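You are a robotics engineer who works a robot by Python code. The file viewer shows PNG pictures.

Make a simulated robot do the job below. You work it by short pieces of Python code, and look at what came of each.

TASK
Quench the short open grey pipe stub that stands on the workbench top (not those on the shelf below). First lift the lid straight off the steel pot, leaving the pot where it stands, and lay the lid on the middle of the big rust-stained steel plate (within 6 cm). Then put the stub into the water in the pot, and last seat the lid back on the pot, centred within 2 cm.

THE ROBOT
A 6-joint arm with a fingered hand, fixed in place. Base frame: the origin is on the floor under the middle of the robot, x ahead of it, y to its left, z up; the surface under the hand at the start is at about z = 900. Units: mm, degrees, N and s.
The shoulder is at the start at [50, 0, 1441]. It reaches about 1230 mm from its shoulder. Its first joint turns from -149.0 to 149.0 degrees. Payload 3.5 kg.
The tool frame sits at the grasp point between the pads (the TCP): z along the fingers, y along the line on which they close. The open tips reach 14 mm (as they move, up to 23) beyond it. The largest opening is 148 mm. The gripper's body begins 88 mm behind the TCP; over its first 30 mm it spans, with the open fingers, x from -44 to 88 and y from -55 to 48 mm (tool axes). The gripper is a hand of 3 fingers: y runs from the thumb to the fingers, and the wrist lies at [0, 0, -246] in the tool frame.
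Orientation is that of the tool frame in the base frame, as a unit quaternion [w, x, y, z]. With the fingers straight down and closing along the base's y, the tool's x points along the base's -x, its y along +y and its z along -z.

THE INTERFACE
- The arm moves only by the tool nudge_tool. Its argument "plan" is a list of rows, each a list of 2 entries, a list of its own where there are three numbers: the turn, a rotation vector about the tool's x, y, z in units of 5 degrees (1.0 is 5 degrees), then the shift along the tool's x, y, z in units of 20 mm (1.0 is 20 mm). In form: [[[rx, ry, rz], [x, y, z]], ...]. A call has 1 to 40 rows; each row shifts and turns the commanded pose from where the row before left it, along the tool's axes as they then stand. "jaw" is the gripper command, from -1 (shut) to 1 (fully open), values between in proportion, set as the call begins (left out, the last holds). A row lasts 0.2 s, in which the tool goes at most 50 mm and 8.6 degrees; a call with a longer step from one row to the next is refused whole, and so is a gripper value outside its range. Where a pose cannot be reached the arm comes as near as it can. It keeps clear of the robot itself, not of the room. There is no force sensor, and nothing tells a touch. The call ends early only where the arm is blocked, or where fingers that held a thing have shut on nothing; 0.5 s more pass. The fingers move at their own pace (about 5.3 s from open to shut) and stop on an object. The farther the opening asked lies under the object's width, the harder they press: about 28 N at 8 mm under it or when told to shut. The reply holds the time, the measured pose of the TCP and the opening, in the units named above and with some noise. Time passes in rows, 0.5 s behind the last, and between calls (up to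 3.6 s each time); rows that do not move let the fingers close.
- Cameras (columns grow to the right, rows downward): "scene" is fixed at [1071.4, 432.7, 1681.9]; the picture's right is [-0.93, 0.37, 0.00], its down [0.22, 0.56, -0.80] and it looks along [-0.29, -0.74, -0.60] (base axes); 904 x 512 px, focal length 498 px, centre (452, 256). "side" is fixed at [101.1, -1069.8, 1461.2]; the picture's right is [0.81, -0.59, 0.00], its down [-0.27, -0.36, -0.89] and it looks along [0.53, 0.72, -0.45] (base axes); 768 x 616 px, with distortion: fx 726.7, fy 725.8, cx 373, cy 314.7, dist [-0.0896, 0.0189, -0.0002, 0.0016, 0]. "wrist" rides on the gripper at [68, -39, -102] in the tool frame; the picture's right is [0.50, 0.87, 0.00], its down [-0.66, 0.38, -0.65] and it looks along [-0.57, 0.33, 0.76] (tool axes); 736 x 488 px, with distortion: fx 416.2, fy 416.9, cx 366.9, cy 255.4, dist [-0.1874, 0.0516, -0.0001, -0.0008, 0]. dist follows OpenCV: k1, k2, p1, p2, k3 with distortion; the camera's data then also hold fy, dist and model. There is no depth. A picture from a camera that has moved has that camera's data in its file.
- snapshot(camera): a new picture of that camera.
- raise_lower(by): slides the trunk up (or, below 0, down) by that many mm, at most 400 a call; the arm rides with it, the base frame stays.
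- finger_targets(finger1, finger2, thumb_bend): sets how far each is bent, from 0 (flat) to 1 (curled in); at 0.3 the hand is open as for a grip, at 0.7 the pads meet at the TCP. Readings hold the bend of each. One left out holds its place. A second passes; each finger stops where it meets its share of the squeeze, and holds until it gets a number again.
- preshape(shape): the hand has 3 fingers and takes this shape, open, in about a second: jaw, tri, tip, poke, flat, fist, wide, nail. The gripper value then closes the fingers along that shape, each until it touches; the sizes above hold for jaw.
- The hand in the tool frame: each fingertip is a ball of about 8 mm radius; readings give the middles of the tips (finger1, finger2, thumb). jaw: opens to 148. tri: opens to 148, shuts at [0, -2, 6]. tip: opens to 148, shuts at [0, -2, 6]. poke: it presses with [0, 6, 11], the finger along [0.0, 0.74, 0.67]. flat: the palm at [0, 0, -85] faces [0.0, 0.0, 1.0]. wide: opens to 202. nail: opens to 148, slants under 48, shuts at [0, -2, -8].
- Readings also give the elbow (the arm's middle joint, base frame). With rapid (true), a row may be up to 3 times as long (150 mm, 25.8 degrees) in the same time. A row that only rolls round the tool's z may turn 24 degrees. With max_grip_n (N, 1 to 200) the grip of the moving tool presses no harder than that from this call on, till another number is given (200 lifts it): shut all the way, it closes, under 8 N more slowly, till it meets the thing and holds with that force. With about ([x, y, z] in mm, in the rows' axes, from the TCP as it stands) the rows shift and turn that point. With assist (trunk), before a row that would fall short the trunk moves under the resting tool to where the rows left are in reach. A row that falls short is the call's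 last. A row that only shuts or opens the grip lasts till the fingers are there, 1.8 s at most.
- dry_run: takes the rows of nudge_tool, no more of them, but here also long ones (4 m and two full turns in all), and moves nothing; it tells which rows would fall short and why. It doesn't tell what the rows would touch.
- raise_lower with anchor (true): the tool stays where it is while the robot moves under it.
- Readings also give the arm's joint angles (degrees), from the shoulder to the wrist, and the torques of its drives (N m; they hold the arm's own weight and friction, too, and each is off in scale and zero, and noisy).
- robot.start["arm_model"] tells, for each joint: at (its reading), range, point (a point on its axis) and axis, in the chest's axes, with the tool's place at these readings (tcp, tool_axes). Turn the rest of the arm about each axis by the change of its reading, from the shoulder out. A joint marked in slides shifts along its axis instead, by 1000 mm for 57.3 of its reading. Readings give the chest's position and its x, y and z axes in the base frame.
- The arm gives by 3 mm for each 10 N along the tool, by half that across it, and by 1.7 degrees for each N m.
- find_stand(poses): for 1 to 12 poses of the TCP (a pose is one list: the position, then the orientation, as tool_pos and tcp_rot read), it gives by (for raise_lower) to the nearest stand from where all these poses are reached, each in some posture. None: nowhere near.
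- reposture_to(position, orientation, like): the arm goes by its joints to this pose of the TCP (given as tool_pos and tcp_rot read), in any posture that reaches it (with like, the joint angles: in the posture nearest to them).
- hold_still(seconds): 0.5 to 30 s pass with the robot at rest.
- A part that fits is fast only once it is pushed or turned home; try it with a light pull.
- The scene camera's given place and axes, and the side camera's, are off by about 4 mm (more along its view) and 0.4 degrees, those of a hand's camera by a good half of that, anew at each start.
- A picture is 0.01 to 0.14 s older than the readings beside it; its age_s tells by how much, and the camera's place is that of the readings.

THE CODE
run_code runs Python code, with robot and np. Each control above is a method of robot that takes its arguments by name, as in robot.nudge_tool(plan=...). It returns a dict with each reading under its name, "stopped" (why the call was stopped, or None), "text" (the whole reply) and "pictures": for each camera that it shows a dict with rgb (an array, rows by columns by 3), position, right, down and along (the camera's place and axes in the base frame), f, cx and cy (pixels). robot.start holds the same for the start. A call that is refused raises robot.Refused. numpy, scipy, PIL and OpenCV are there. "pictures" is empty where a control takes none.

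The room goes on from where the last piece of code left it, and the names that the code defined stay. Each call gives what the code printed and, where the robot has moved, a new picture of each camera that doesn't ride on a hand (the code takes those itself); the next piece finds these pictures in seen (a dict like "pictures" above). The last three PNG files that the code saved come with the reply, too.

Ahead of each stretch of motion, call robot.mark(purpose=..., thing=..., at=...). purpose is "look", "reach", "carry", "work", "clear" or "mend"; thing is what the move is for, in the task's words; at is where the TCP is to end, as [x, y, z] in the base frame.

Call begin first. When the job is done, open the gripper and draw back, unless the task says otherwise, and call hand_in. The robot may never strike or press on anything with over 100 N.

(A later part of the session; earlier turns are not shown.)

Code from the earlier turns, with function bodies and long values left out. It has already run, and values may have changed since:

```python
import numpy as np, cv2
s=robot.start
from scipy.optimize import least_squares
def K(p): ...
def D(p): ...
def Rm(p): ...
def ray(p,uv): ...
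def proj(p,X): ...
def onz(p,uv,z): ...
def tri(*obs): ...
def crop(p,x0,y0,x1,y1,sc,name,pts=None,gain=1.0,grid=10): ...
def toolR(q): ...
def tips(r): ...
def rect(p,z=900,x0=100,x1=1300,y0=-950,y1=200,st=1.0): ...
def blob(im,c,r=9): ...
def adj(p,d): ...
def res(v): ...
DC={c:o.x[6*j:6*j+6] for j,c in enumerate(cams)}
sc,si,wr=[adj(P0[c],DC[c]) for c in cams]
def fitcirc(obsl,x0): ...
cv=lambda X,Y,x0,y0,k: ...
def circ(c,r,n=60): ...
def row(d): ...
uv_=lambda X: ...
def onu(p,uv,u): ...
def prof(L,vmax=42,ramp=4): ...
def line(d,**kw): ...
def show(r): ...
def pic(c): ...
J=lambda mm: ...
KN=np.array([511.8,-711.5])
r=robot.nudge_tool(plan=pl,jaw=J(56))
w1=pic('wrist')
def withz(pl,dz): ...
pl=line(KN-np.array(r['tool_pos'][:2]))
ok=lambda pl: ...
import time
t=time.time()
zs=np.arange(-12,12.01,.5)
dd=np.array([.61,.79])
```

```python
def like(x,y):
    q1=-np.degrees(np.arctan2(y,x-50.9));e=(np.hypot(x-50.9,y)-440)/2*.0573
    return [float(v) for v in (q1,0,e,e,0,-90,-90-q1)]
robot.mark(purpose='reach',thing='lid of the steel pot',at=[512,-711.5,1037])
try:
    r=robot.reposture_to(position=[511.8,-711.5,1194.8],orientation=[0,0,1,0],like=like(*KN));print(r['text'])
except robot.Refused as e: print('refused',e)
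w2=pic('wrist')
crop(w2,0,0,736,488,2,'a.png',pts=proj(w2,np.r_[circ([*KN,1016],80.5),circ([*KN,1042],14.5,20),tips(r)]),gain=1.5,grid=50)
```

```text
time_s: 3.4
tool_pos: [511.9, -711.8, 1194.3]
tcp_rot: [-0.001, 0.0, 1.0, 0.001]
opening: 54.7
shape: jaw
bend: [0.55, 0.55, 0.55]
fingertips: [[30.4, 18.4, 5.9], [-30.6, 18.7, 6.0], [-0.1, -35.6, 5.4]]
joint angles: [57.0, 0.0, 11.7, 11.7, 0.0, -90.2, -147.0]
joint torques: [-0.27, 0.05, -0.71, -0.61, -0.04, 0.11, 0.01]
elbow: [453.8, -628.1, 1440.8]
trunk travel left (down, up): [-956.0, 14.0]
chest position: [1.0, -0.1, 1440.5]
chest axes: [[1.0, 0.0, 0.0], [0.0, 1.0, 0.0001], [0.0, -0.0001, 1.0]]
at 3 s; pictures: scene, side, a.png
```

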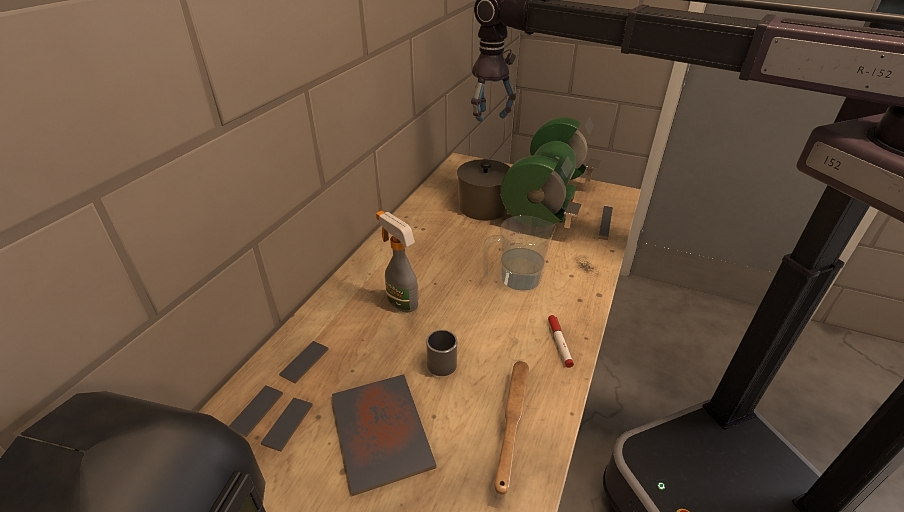

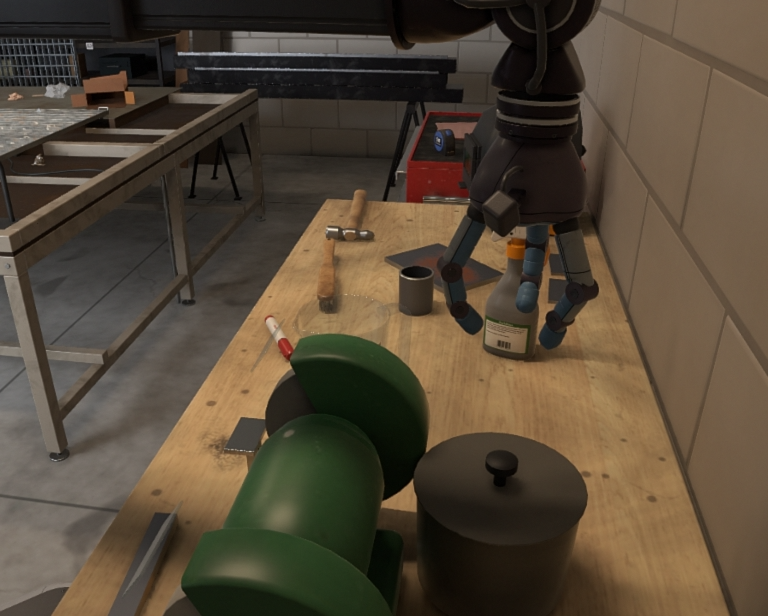

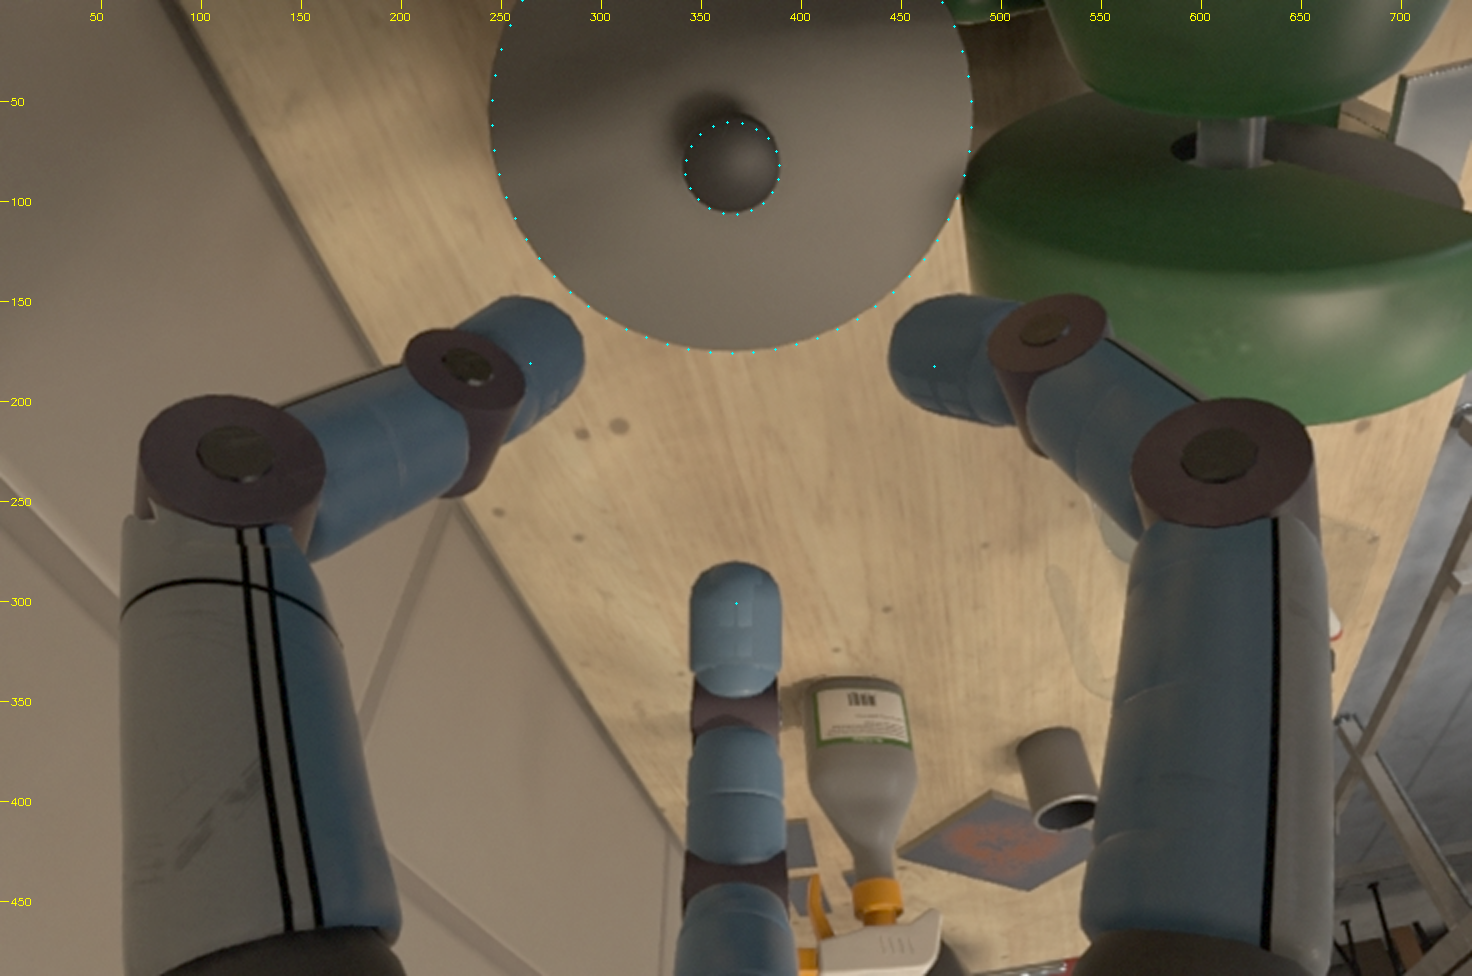

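```python
rA=r; sA={c:adj(seen[c],DC[c]) for c in ('scene','side')}
print('knob top by wrist views',tri((w1,(114.3,112)),(w2,(365.3,82.6)),(si,(501.6,459.8))))
r=robot.raise_lower(by=-157.5);print(r['text'])
w3=pic('wrist');s3=pic('side')
crop(w3,0,0,736,488,2,'a.png',pts=proj(w3,np.r_[circ([*KN,1016],80.5),circ([*KN,1042],14.5,20),tips(r)]),gain=1.5,grid=50)
crop(s3,400,380,600,560,5,'b.png',pts=proj(s3,tips(r)),gain=1.6)
```

```text
knob top by wrist views (array([ 510.9, -712.1, 1042.8]), [0.3, 0.4, 0.3])
time_s: 5.6
tool_pos: [511.6, -713.1, 1037.4]
tcp_rot: [0.0, 0.0, 1.0, 0.0]
opening: 54.7
shape: jaw
bend: [0.55, 0.55, 0.55]
fingertips: [[30.4, 18.4, 5.9], [-30.6, 18.7, 6.0], [-0.1, -35.6, 5.4]]
joint angles: [57.0, 0.0, 11.7, 11.7, 0.0, -90.0, -147.0]
joint torques: [0.31, 0.0, 0.21, 0.09, -0.07, 0.02, -0.01]
elbow: [456.9, -629.3, 1286.2]
trunk travel left (down, up): [-798.0, 172.0]
chest position: [-0.4, 0.0, 1284.0]
chest axes: [[1.0, 0.0, 0.0], [0.0, 1.0, 0.0001], [0.0, -0.0001, 1.0]]
at 6 s; pictures: scene, side, a.png, b.png
```

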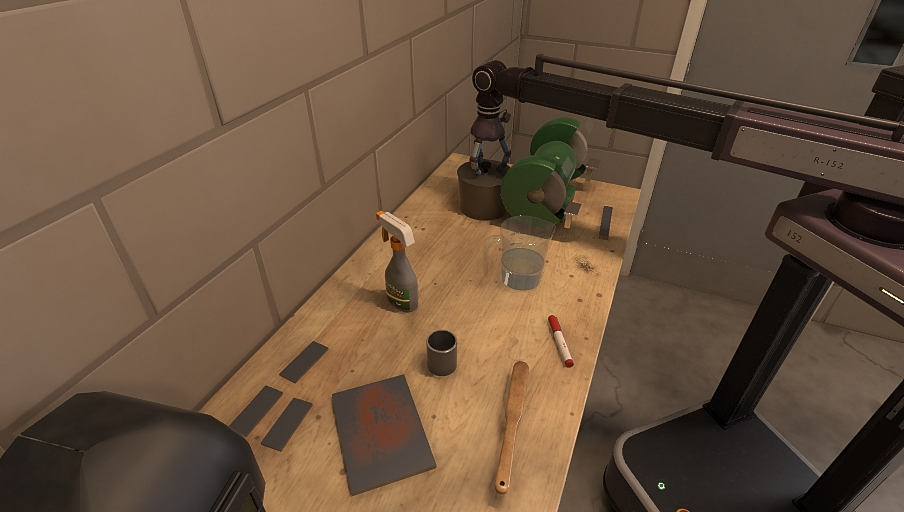

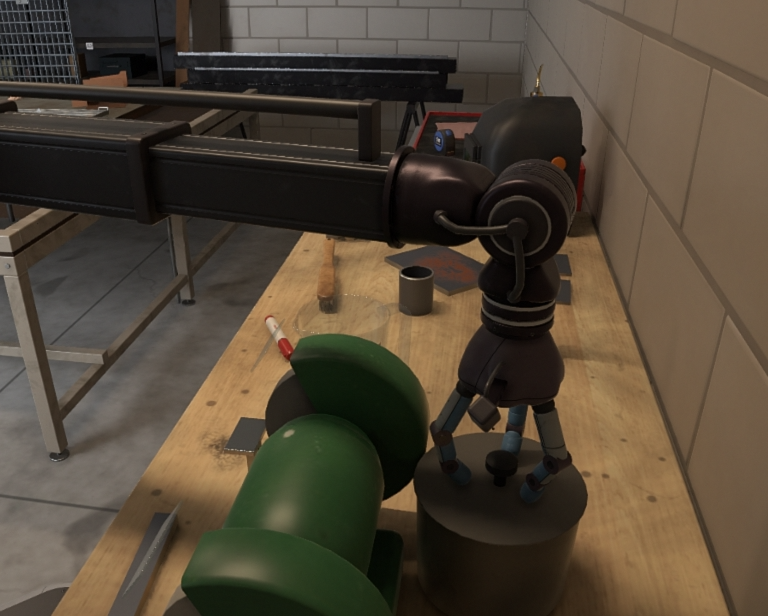

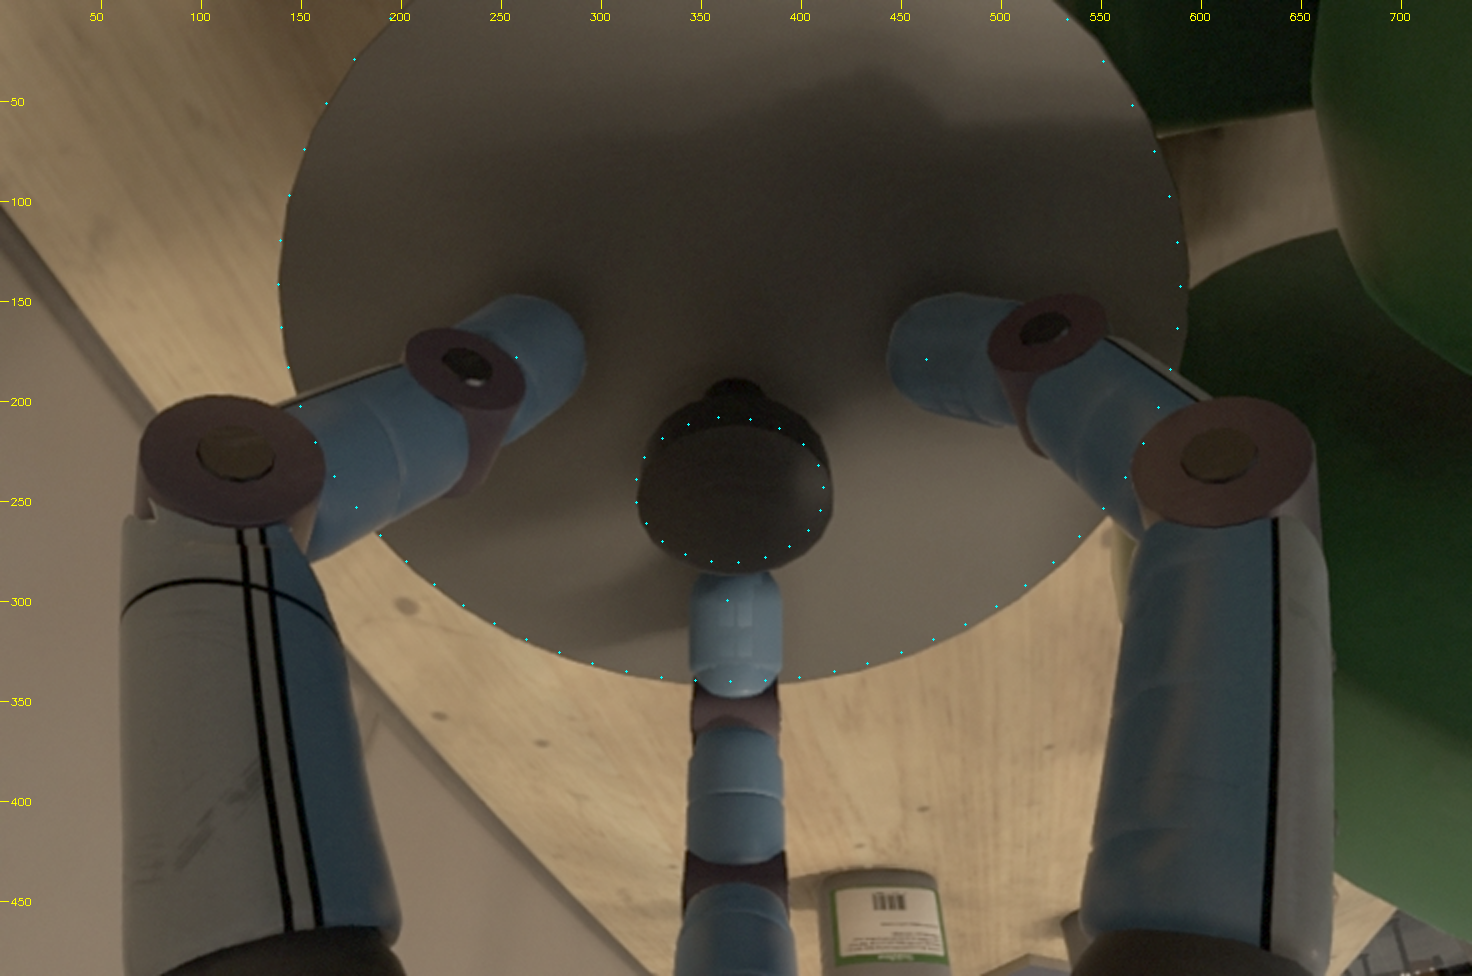

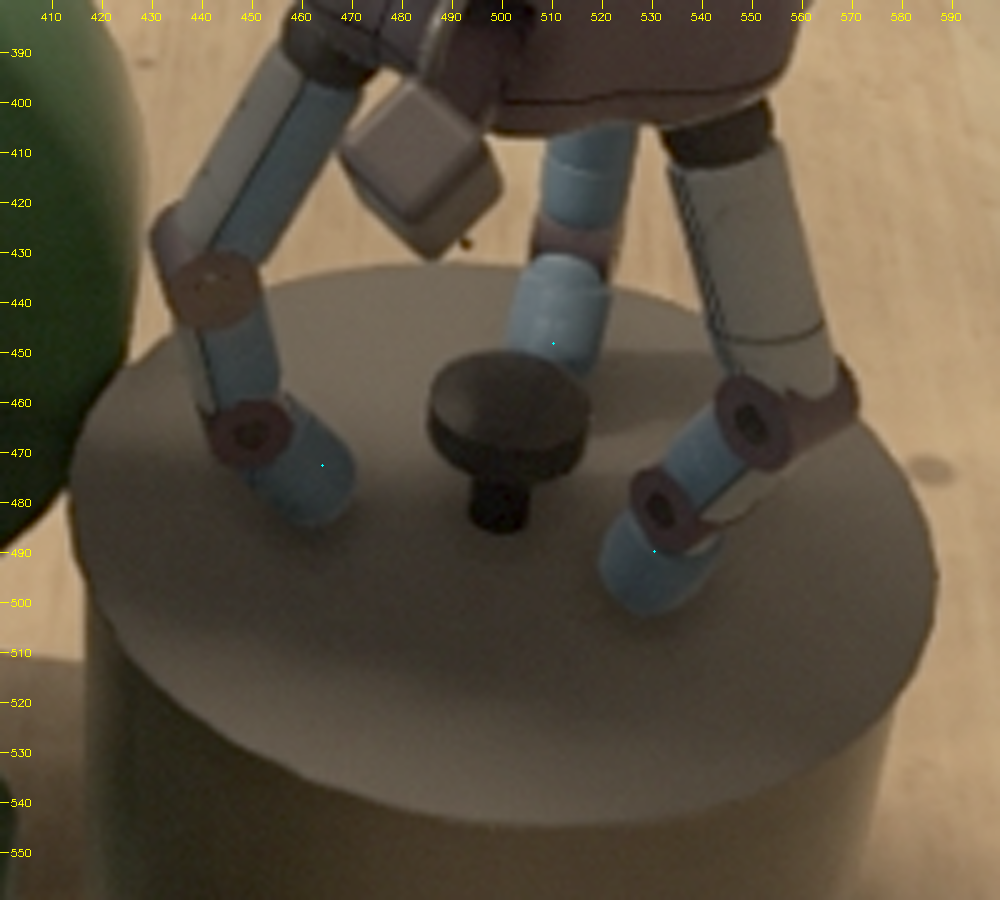

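```python
Z=[[0,0,0],[0,0,0]]
r=robot.nudge_tool(plan=[Z],jaw=-1);print(r['text'])
rG=r
w4=pic('wrist');s4=pic('side')
crop(w4,0,0,736,488,2,'a.png',pts=proj(w4,np.r_[circ([*KN,1016],80.5),circ([*KN,1042],14.5,20),tips(r)]),gain=1.5,grid=50)
crop(s4,400,380,600,560,5,'b.png',pts=proj(s4,np.r_[tips(r),circ([*KN,1016],80.5)]),gain=1.6)
```

```text
time_s: 7.6
tool_pos: [511.7, -713.1, 1037.5]
tcp_rot: [0.0, 0.0, 1.0, 0.0]
opening: 19.8
shape: jaw
bend: [0.7, 0.7, 0.65]
fingertips: [[9.7, 4.9, 3.0], [-10.2, 5.7, 3.8], [0.4, -11.3, 1.9]]
joint angles: [57.0, 0.0, 11.7, 11.7, 0.0, -90.0, -147.0]
joint torques: [0.53, 0.04, 0.17, 0.32, 0.01, -0.11, -0.01]
elbow: [456.9, -629.3, 1286.2]
joints allow a turn about the tool's z of: [320.0, -20.0]
trunk travel left (down, up): [-798.0, 172.0]
chest position: [-0.4, -0.1, 1284.2]
chest axes: [[1.0, 0.0, 0.0], [0.0, 1.0, 0.0002], [0.0, -0.0002, 1.0]]
at 8 s; pictures: scene, side, a.png, b.png
```

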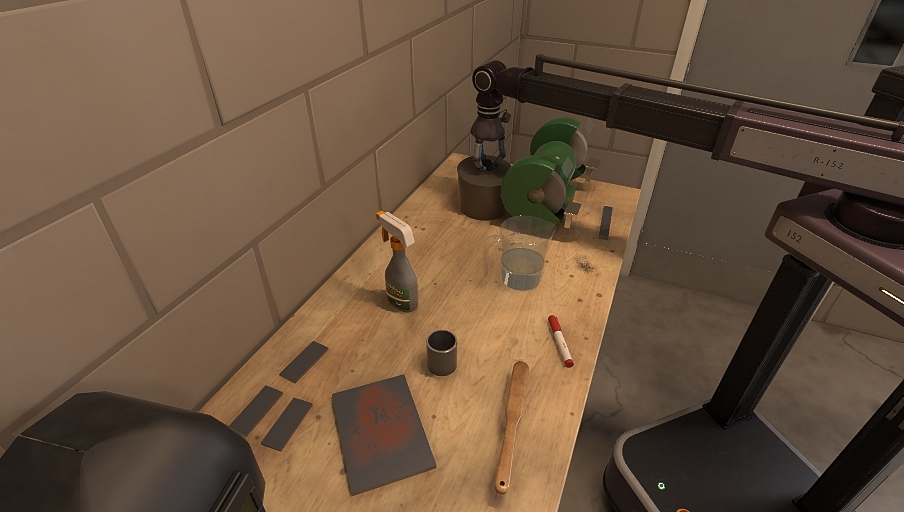

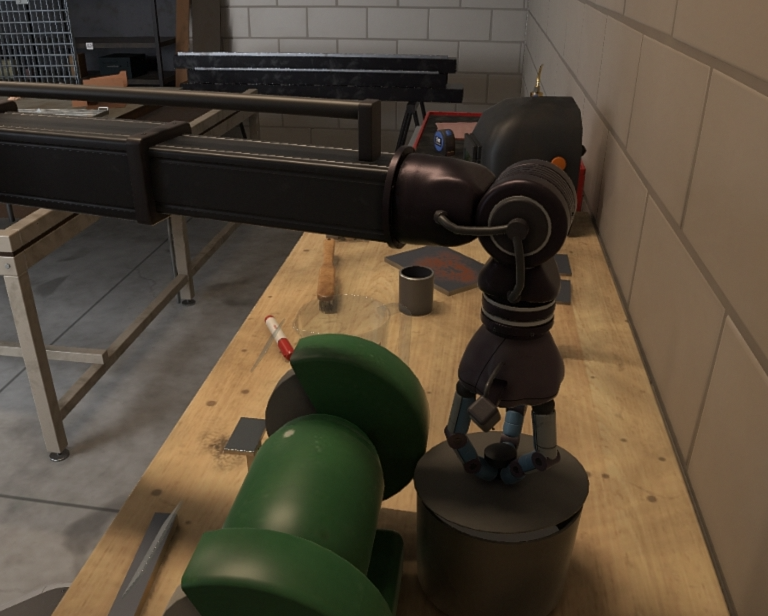

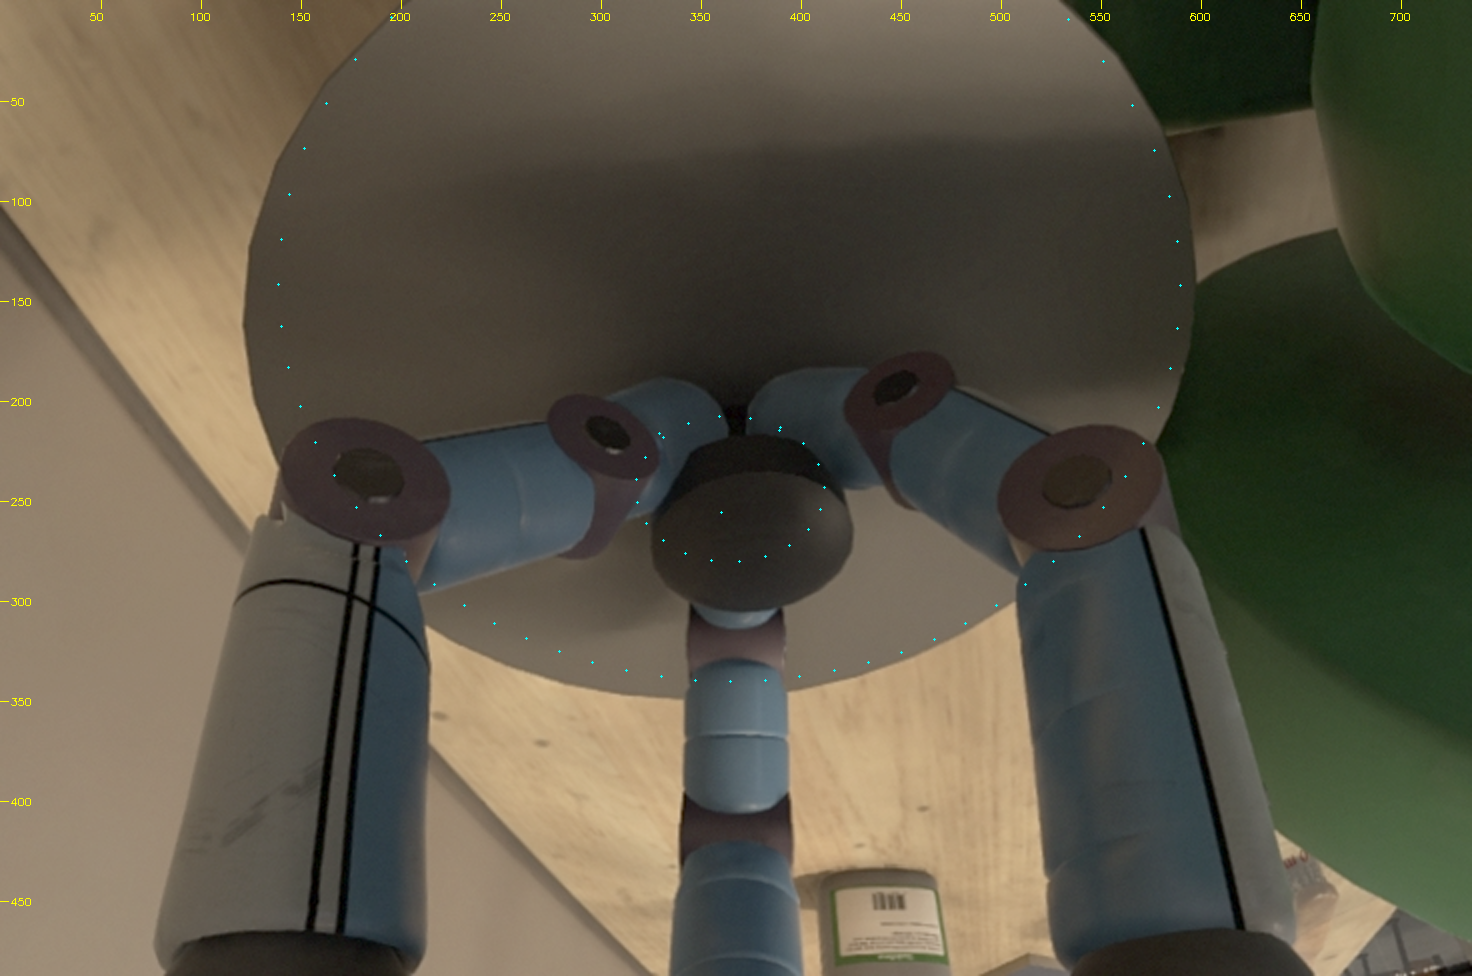

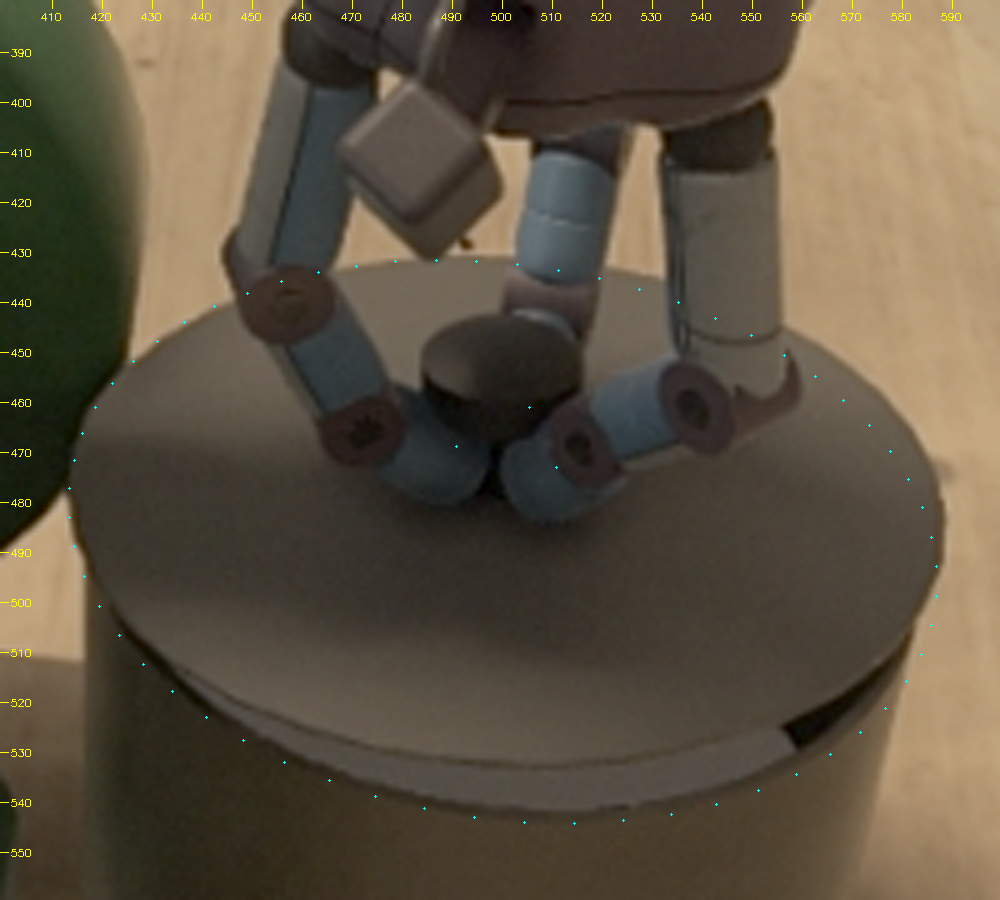

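```python
robot.mark(purpose='carry',thing='lid of the steel pot',at=[992,-94,935])
r=robot.raise_lower(by=152);print(r['text'])
w5=pic('wrist');s5=pic('side');c5=pic('scene')
crop(w5,0,0,736,488,2,'a.png',gain=1.5,grid=50)
crop(s5,390,250,650,616,3,'b.png',gain=1.6,grid=20)
crop(c5,430,80,550,230,7,'c.png',gain=1.6)
```

```text
time_s: 9.8
tool_pos: [511.6, -711.3, 1190.1]
tcp_rot: [0.0, 0.0, 1.0, 0.0]
opening: 19.7
shape: jaw
bend: [0.7, 0.7, 0.65]
fingertips: [[9.7, 6.0, 3.5], [-10.2, 5.7, 3.8], [0.4, -11.3, 1.9]]
joint angles: [57.0, 0.0, 11.7, 11.7, 0.0, -90.0, -147.0]
joint torques: [0.66, 0.03, -0.15, -0.09, -0.05, 0.04, -0.03]
elbow: [457.7, -625.6, 1437.2]
trunk travel left (down, up): [-950.0, 20.0]
chest position: [-1.2, -0.3, 1436.5]
chest axes: [[1.0, 0.0, 0.0], [0.0, 1.0, 0.0002], [0.0, -0.0002, 1.0]]
at 10 s; pictures: scene, side, a.png, b.png, c.png
```

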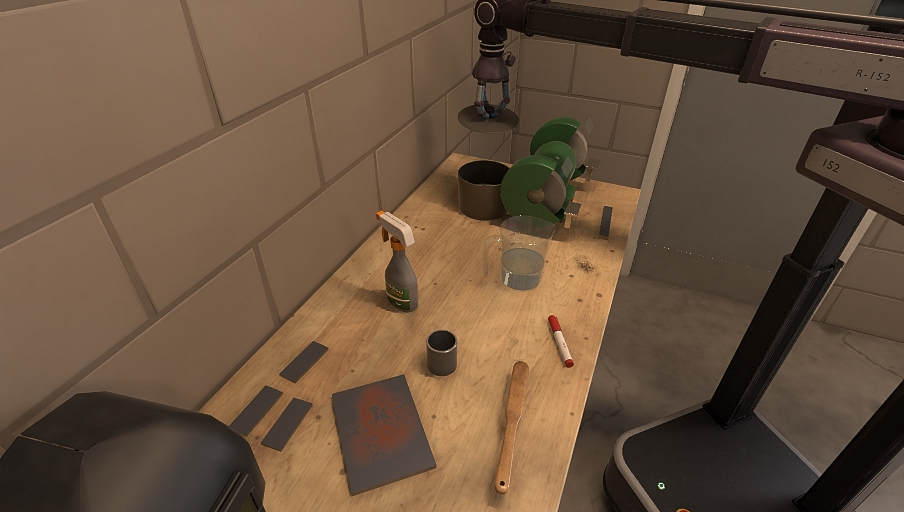

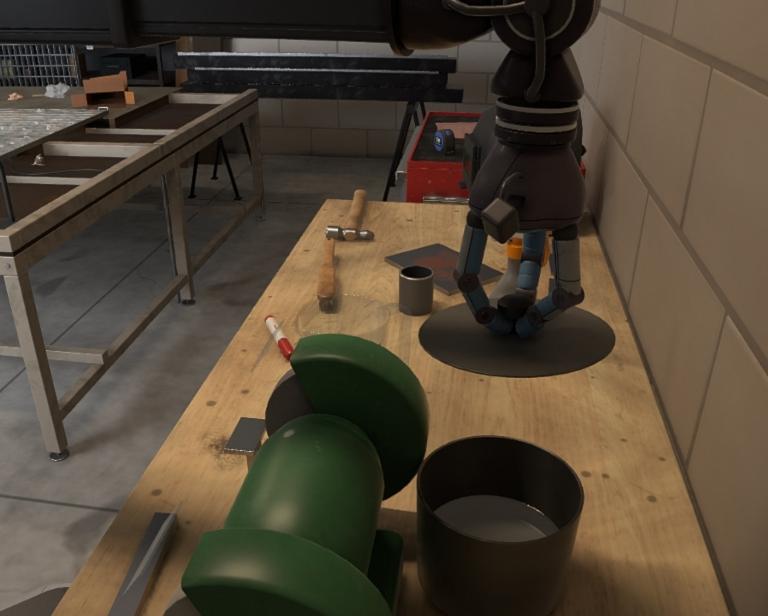

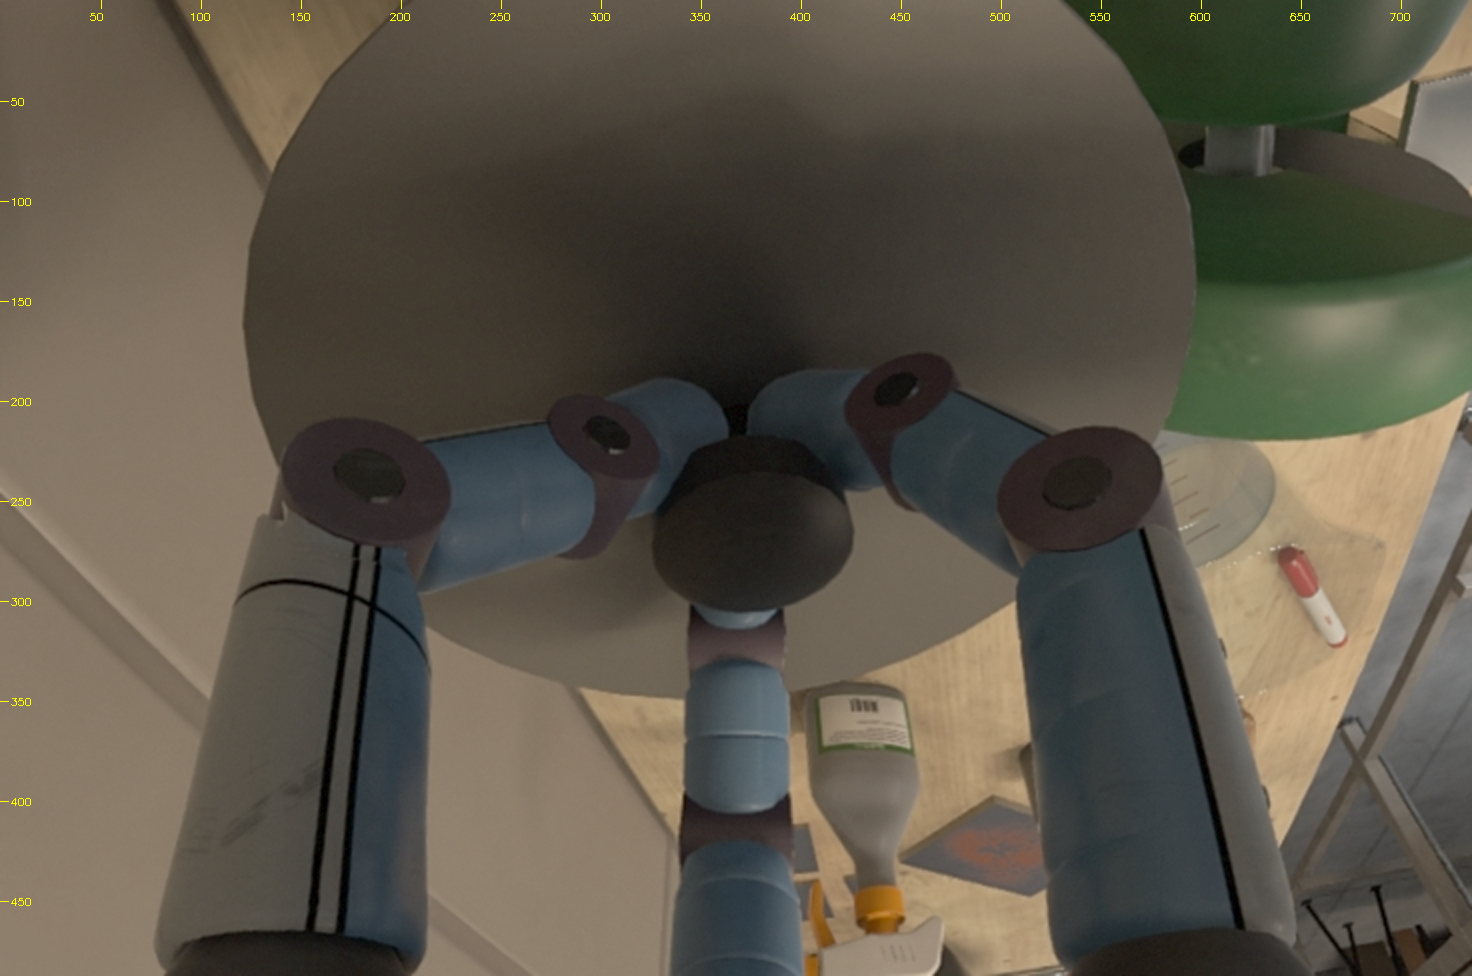

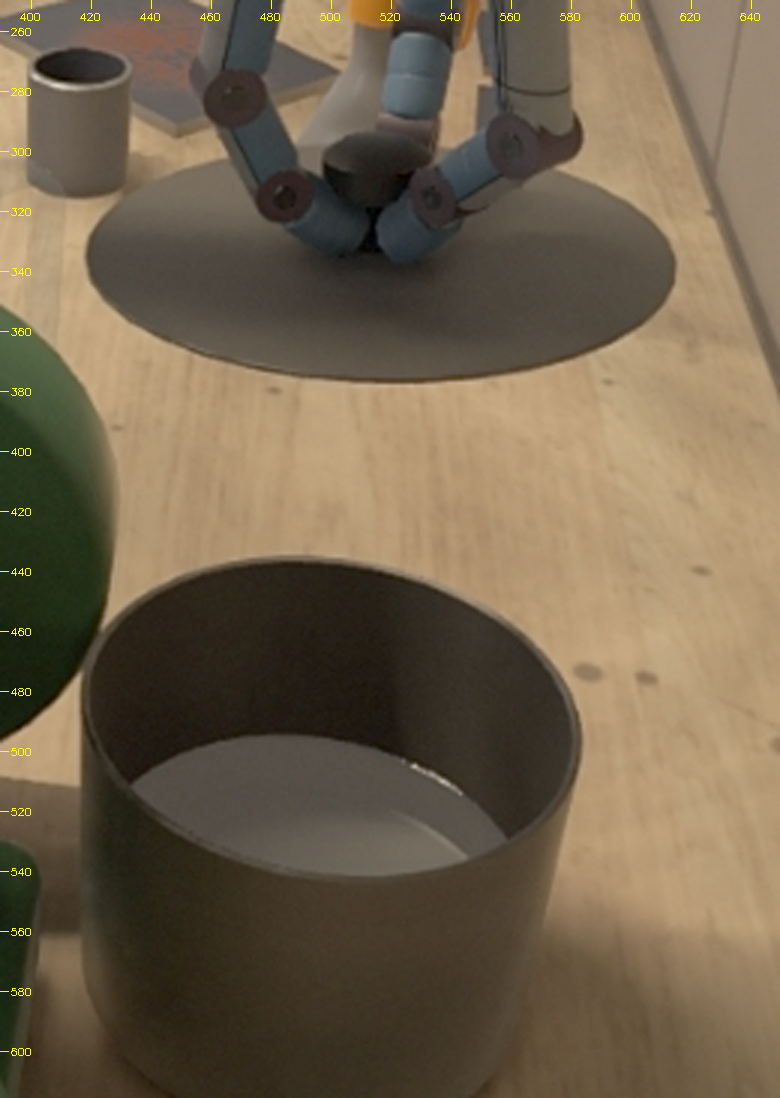

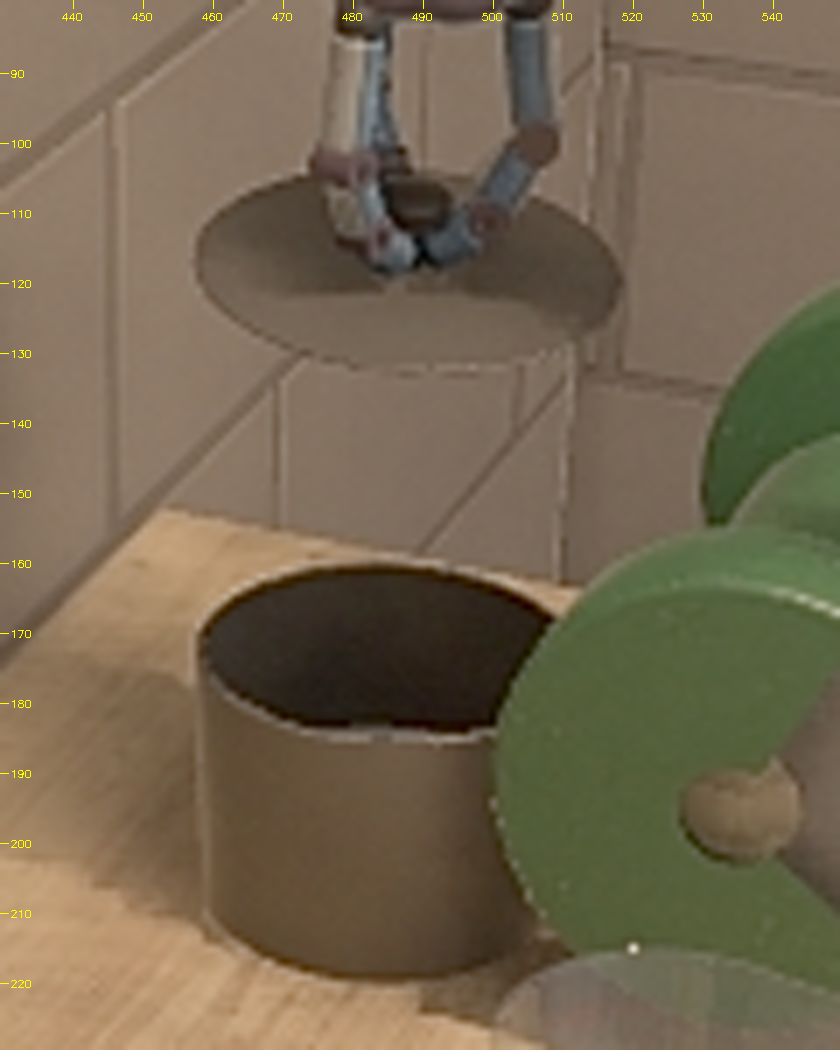

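```python
def onplane(p,uv,c,n):
    o_,d=ray(p,uv);return o_+d*((c-o_)@n)/(d@n)
def fitdisc(obsl,x0,rad=80.7):
    def f(v):
        n=np.array([v[3],v[4],1]);n/=np.linalg.norm(n)
        return [np.linalg.norm(onplane(p,uv,v[:3],n)-v[:3])-rad for p,uv in obsl]
    q=least_squares(f,x0,x_scale=[1,1,1,.01,.01]);return q.x.round(3),np.abs(q.fun).max().round(1)
L5=[(w5,cv(X,Y,0,0,2)) for X,Y in [(243,322),(278,163),(392,1),(1068,1),(1196,270),(1170,400),(600,690),(900,670),(445,635)]]+[(s5,cv(X,Y,390,250,3)) for X,Y in [(86,255),(676,265),(390,379),(200,351),(600,338),(160,181),(600,190)]]+[(c5,cv(X,Y,430,80,7)) for X,Y in [(196,255),(624,290),(420,370),(270,176),(580,220)]]
print('lid in hand',fitdisc(L5,[512,-711,1176,0,0]))
rim=[(s5,cv(X,Y,390,250,3)) for X,Y in [(81,690),(582,740),(300,555),(360,884),(500,612),(140,598)]]+[(c5,cv(X,Y,430,80,7)) for X,Y in [(197,640),(400,742),(380,562),(550,617)]]
print('rim outer',fitcirc(rim,[512,-711,1014,78]))
rimi=[(s5,cv(X,Y,390,250,3)) for X,Y in [(88,690),(575,740),(300,561),(360,877)]]
print([np.linalg.norm(onz(p,uv,1014)[:2]-KN).round(1) for p,uv in rimi])
for z in (930,935,940,945,950,955): print(z,[np.linalg.norm(onz(s5,cv(X,Y,390,250,3),z)[:2]-KN).round(1) for X,Y in [(133,785),(290,735),(430,771),(506,836)]])
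for z in (898,900,902,905,910): print('floor',z,[np.linalg.norm(onz(s5,cv(X,Y,390,250,3),z)[:2]-KN).round(1) for X,Y in [(400,815),(465,855)]])
crop(s5,400,415,600,616,5,'a.png',gain=1.8,pts=proj(s5,np.r_[circ([*KN,1014],77.5),circ([*KN,1014],75.5),circ([*KN,945],72),circ([*KN,898],71)]))
# knuckles at opening 55
for n,a,b in [('thumb pip',(235,453),(750,425)),('thumb dip',(466,365),(660,509)),('f1 pip',(1220,453),(213,289)),('f1 dip',(1045,327),(251,434))]:
    X,e=tri((w3,cv(*a,0,0,2)),(s3,cv(*b,400,380,5)));d=X-np.array([511.6,-712.5,1037.4]);print(n,d.round(1),np.hypot(d[0],d[1]).round(1),e)
for n,a,b in [('thumb pip',(369,475),(692,405)),('f1 pip',(1077,481),(287,303))]:
    X,e=tri((w4,cv(*a,0,0,2)),(s4,cv(*b,400,380,5)));d=X-np.array([511.6,-712.5,1037.4]);print('shut',n,d.round(1),np.hypot(d[0],d[1]).round(1),e)
X,e=tri((wr,(658,227)),(si,(77.7,218.7)));print('open f1 pip',X-np.array(s['tool_pos']),e)
```

```text
lid in hand (array([ 5.114480e+02, -7.110330e+02,  1.176564e+03, -9.000000e-03,
        1.090000e-01]), np.float64(4.3))
rim outer (array([ 512.8, -711.9, 1014. ,   77.3]), np.float64(2.5))
[np.float64(75.3), np.float64(75.6), np.float64(74.7), np.float64(75.7)]
930 [np.float64(77.7), np.float64(82.7), np.float64(82.2), np.float64(78.8)]
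935 [np.float64(74.2), np.float64(76.8), np.float64(76.9), np.float64(75.2)]
940 [np.float64(71.1), np.float64(71.0), np.float64(71.6), np.float64(72.0)]
945 [np.float64(68.2), np.float64(65.2), np.float64(66.5), np.float64(69.0)]
950 [np.float64(65.6), np.float64(59.3), np.float64(61.6), np.float64(66.4)]
955 [np.float64(63.5), np.float64(53.5), np.float64(56.8), np.float64(64.1)]
floor 898 [np.float64(88.7), np.float64(86.4)]
floor 900 [np.float64(86.6), np.float64(84.5)]
floor 902 [np.float64(84.5), np.float64(82.8)]
floor 905 [np.float64(81.3), np.float64(80.1)]
floor 910 [np.float64(76.0), np.float64(75.8)]
thumb pip [ -8.1 -58.9  41.9] 59.5 [0.5, 0.5]
thumb dip [ -7.4 -42.1  12.2] 42.7 [0.2, 0.2]
f1 pip [-56.   22.8  42.8] 60.5 [0.4, 0.4]
f1 dip [-47.9  19.7   8.9] 51.8 [0.6, 0.6]
shut thumb pip [ -8.  -46.4  38. ] 47.1 [0.3, 0.3]
shut f1 pip [-43.6  17.   37.8] 46.8 [0.4, 0.4]
open f1 pip [-60.5  30.7  45.1] [0.1, 0.1]
at 10 s; pictures: a.png
```

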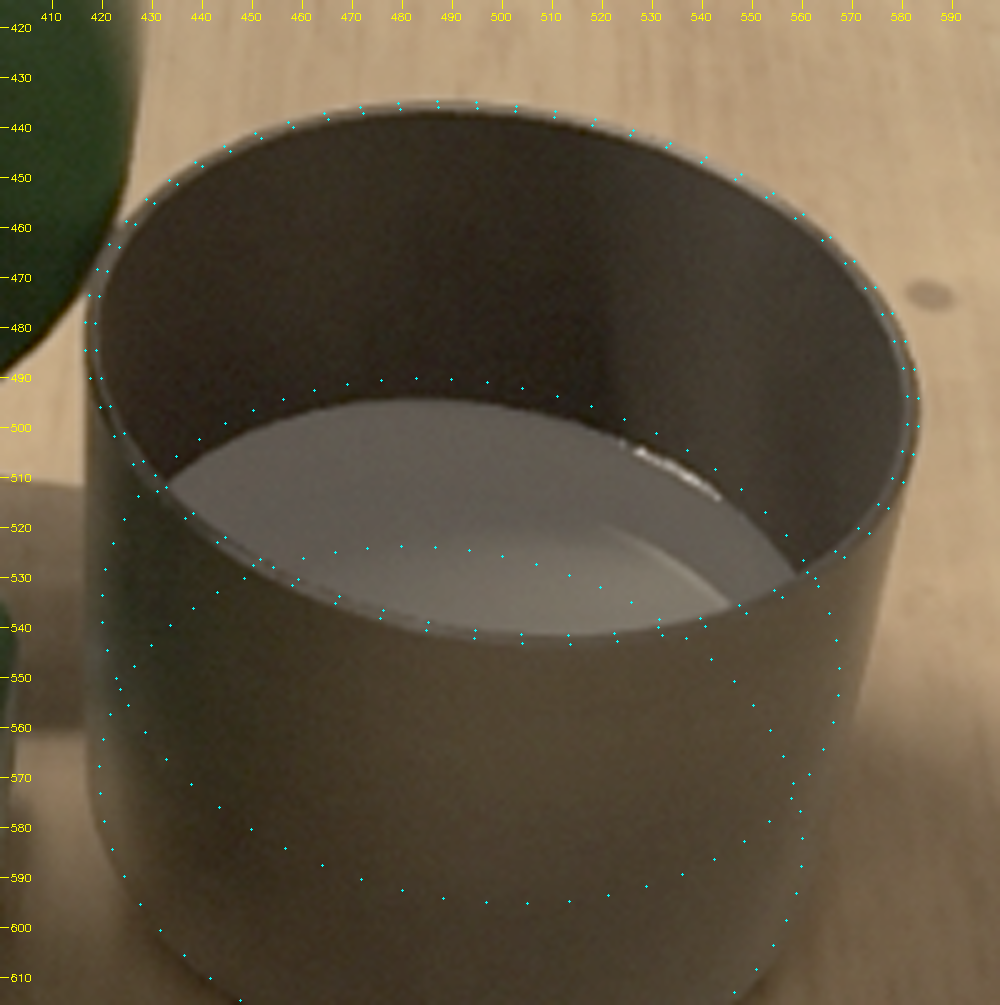

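```python
PL=np.array([992.,-94.])
def go(xy,ori=[0,0,1,0]):
    return robot.reposture_to(position=[float(xy[0]),float(xy[1]),float(r['chest position'][2]-246.1)],orientation=ori,like=like(*xy))
robot.mark(purpose='carry',thing='lid of the steel pot',at=[992,-94,928])
r=go(PL);print(r['text'])
w6=pic('wrist')
crop(w6,0,0,736,488,2,'a.png',gain=1.5,grid=50)
```

```text
time_s: 13.4
tool_pos: [992.0, -94.5, 1190.7]
tcp_rot: [0.0, 0.0, 1.0, -0.001]
opening: 19.1
shape: jaw
bend: [0.7, 0.69, 0.66]
fingertips: [[8.6, 6.3, 2.9], [-10.2, 5.7, 3.8], [0.1, -9.7, 2.0]]
joint angles: [5.7, 0.0, 14.5, 14.5, -0.1, -90.0, -95.7]
joint torques: [-0.12, 0.04, 0.3, 0.34, 0.09, 0.01, 0.01]
elbow: [894.9, -85.3, 1434.8]
trunk travel left (down, up): [-950.0, 20.0]
chest position: [-0.9, -0.1, 1436.2]
chest axes: [[1.0, 0.0, -0.0002], [0.0, 1.0, 0.0], [0.0002, 0.0, 1.0]]
at 13 s; pictures: scene, side, a.png
```

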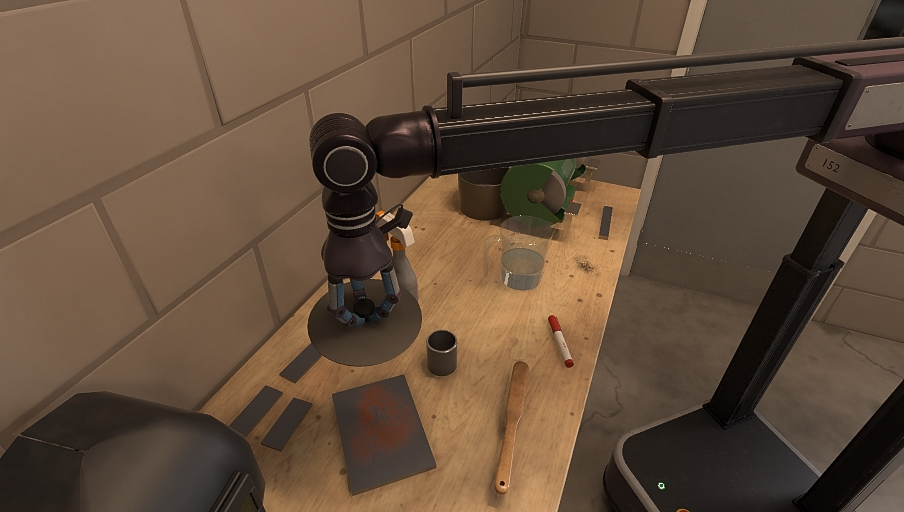

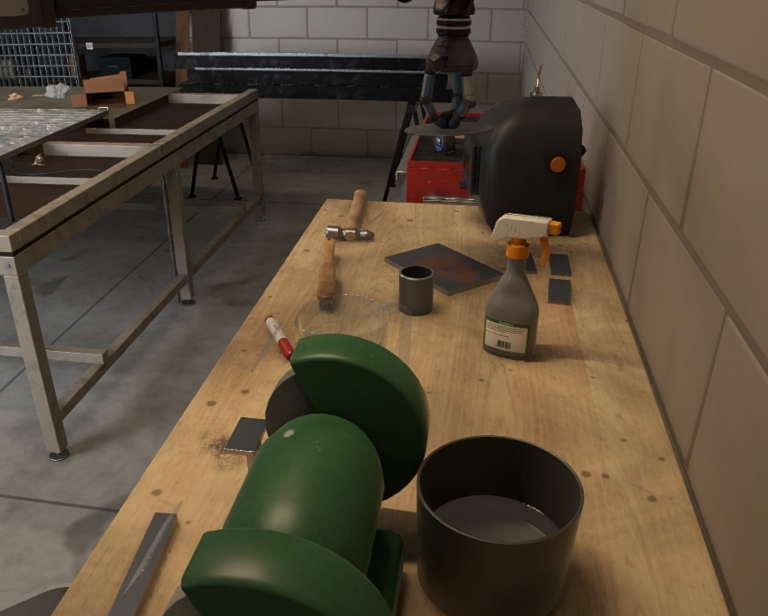

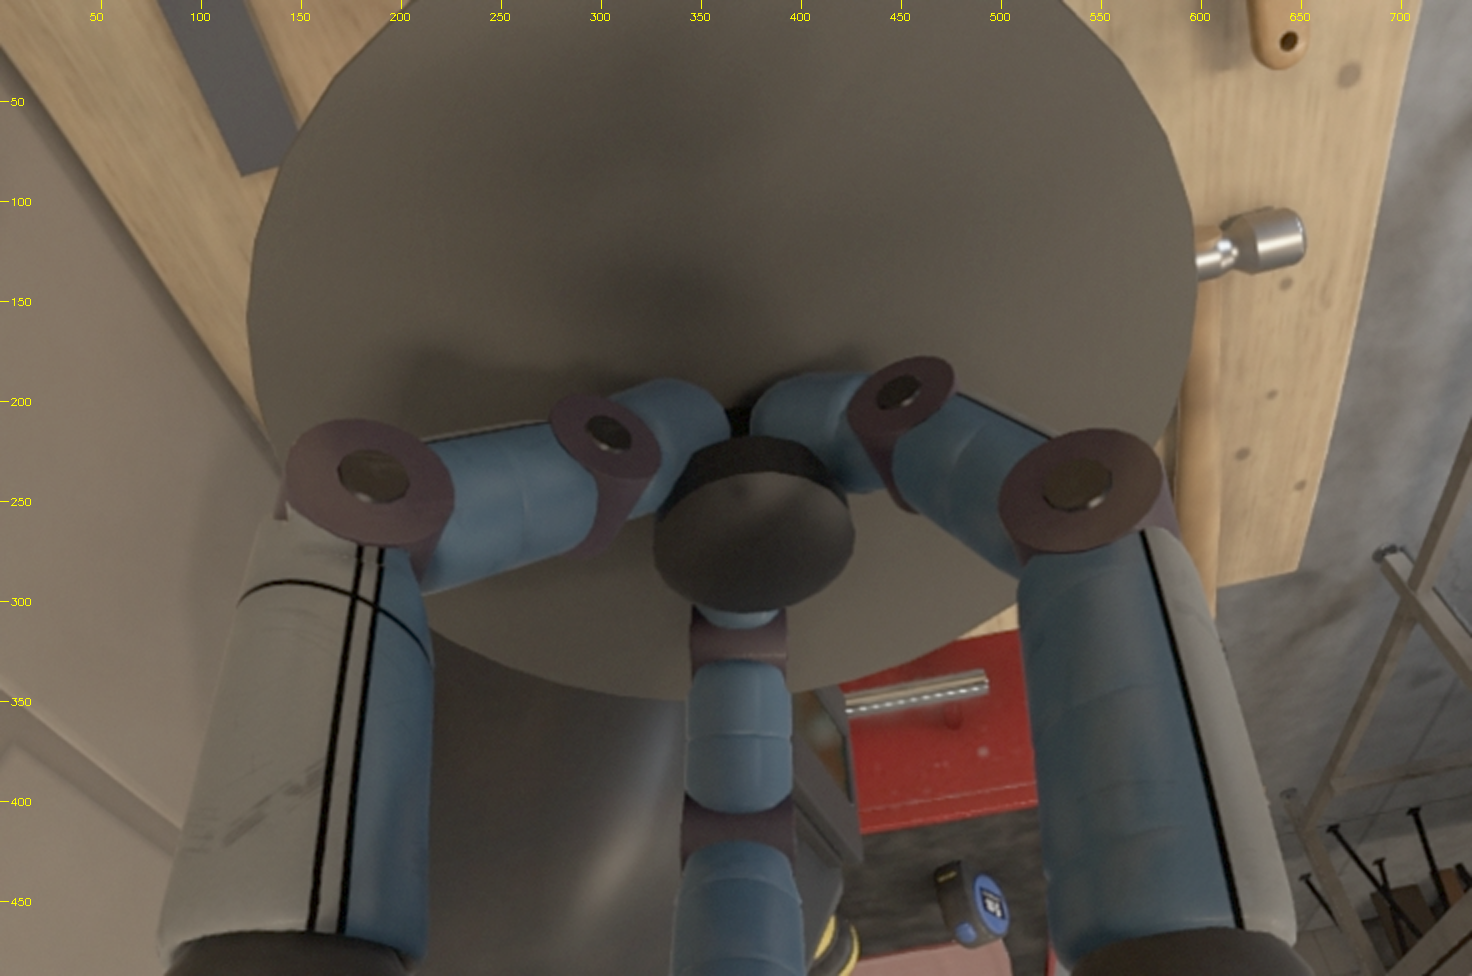

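```python
r=robot.raise_lower(by=-262);print(r['text'])
w7=pic('wrist');s7=pic('side');c7=pic('scene')
crop(w7,0,0,736,488,2,'a.png',gain=1.5,grid=50)
crop(s7,370,200,520,320,7,'b.png',gain=1.6,pts=proj(s7,circ([*PL,907.5],80.7)))
crop(c7,320,360,460,500,7,'c.png',gain=1.5,pts=proj(c7,circ([*PL,907.5],80.7)))
```

```text
time_s: 16.8
tool_pos: [991.5, -93.8, 927.8]
tcp_rot: [0.0, -0.001, 1.0, 0.002]
opening: 18.2
shape: jaw
bend: [0.7, 0.7, 0.66]
fingertips: [[8.6, 6.3, 2.9], [-10.2, 5.7, 3.8], [0.1, -9.7, 2.0]]
joint angles: [5.7, 0.0, 14.5, 14.5, 0.2, -90.0, -95.7]
joint torques: [0.11, 0.01, 0.37, 0.28, -0.04, -0.11, -0.05]
elbow: [891.9, -83.9, 1172.9]
trunk travel left (down, up): [-688.0, 282.0]
chest position: [-0.8, 0.3, 1174.0]
chest axes: [[1.0, -0.0001, 0.0002], [0.0001, 1.0, 0.0], [-0.0002, 0.0, 1.0]]
at 17 s; pictures: scene, side, a.png, b.png, c.png
```

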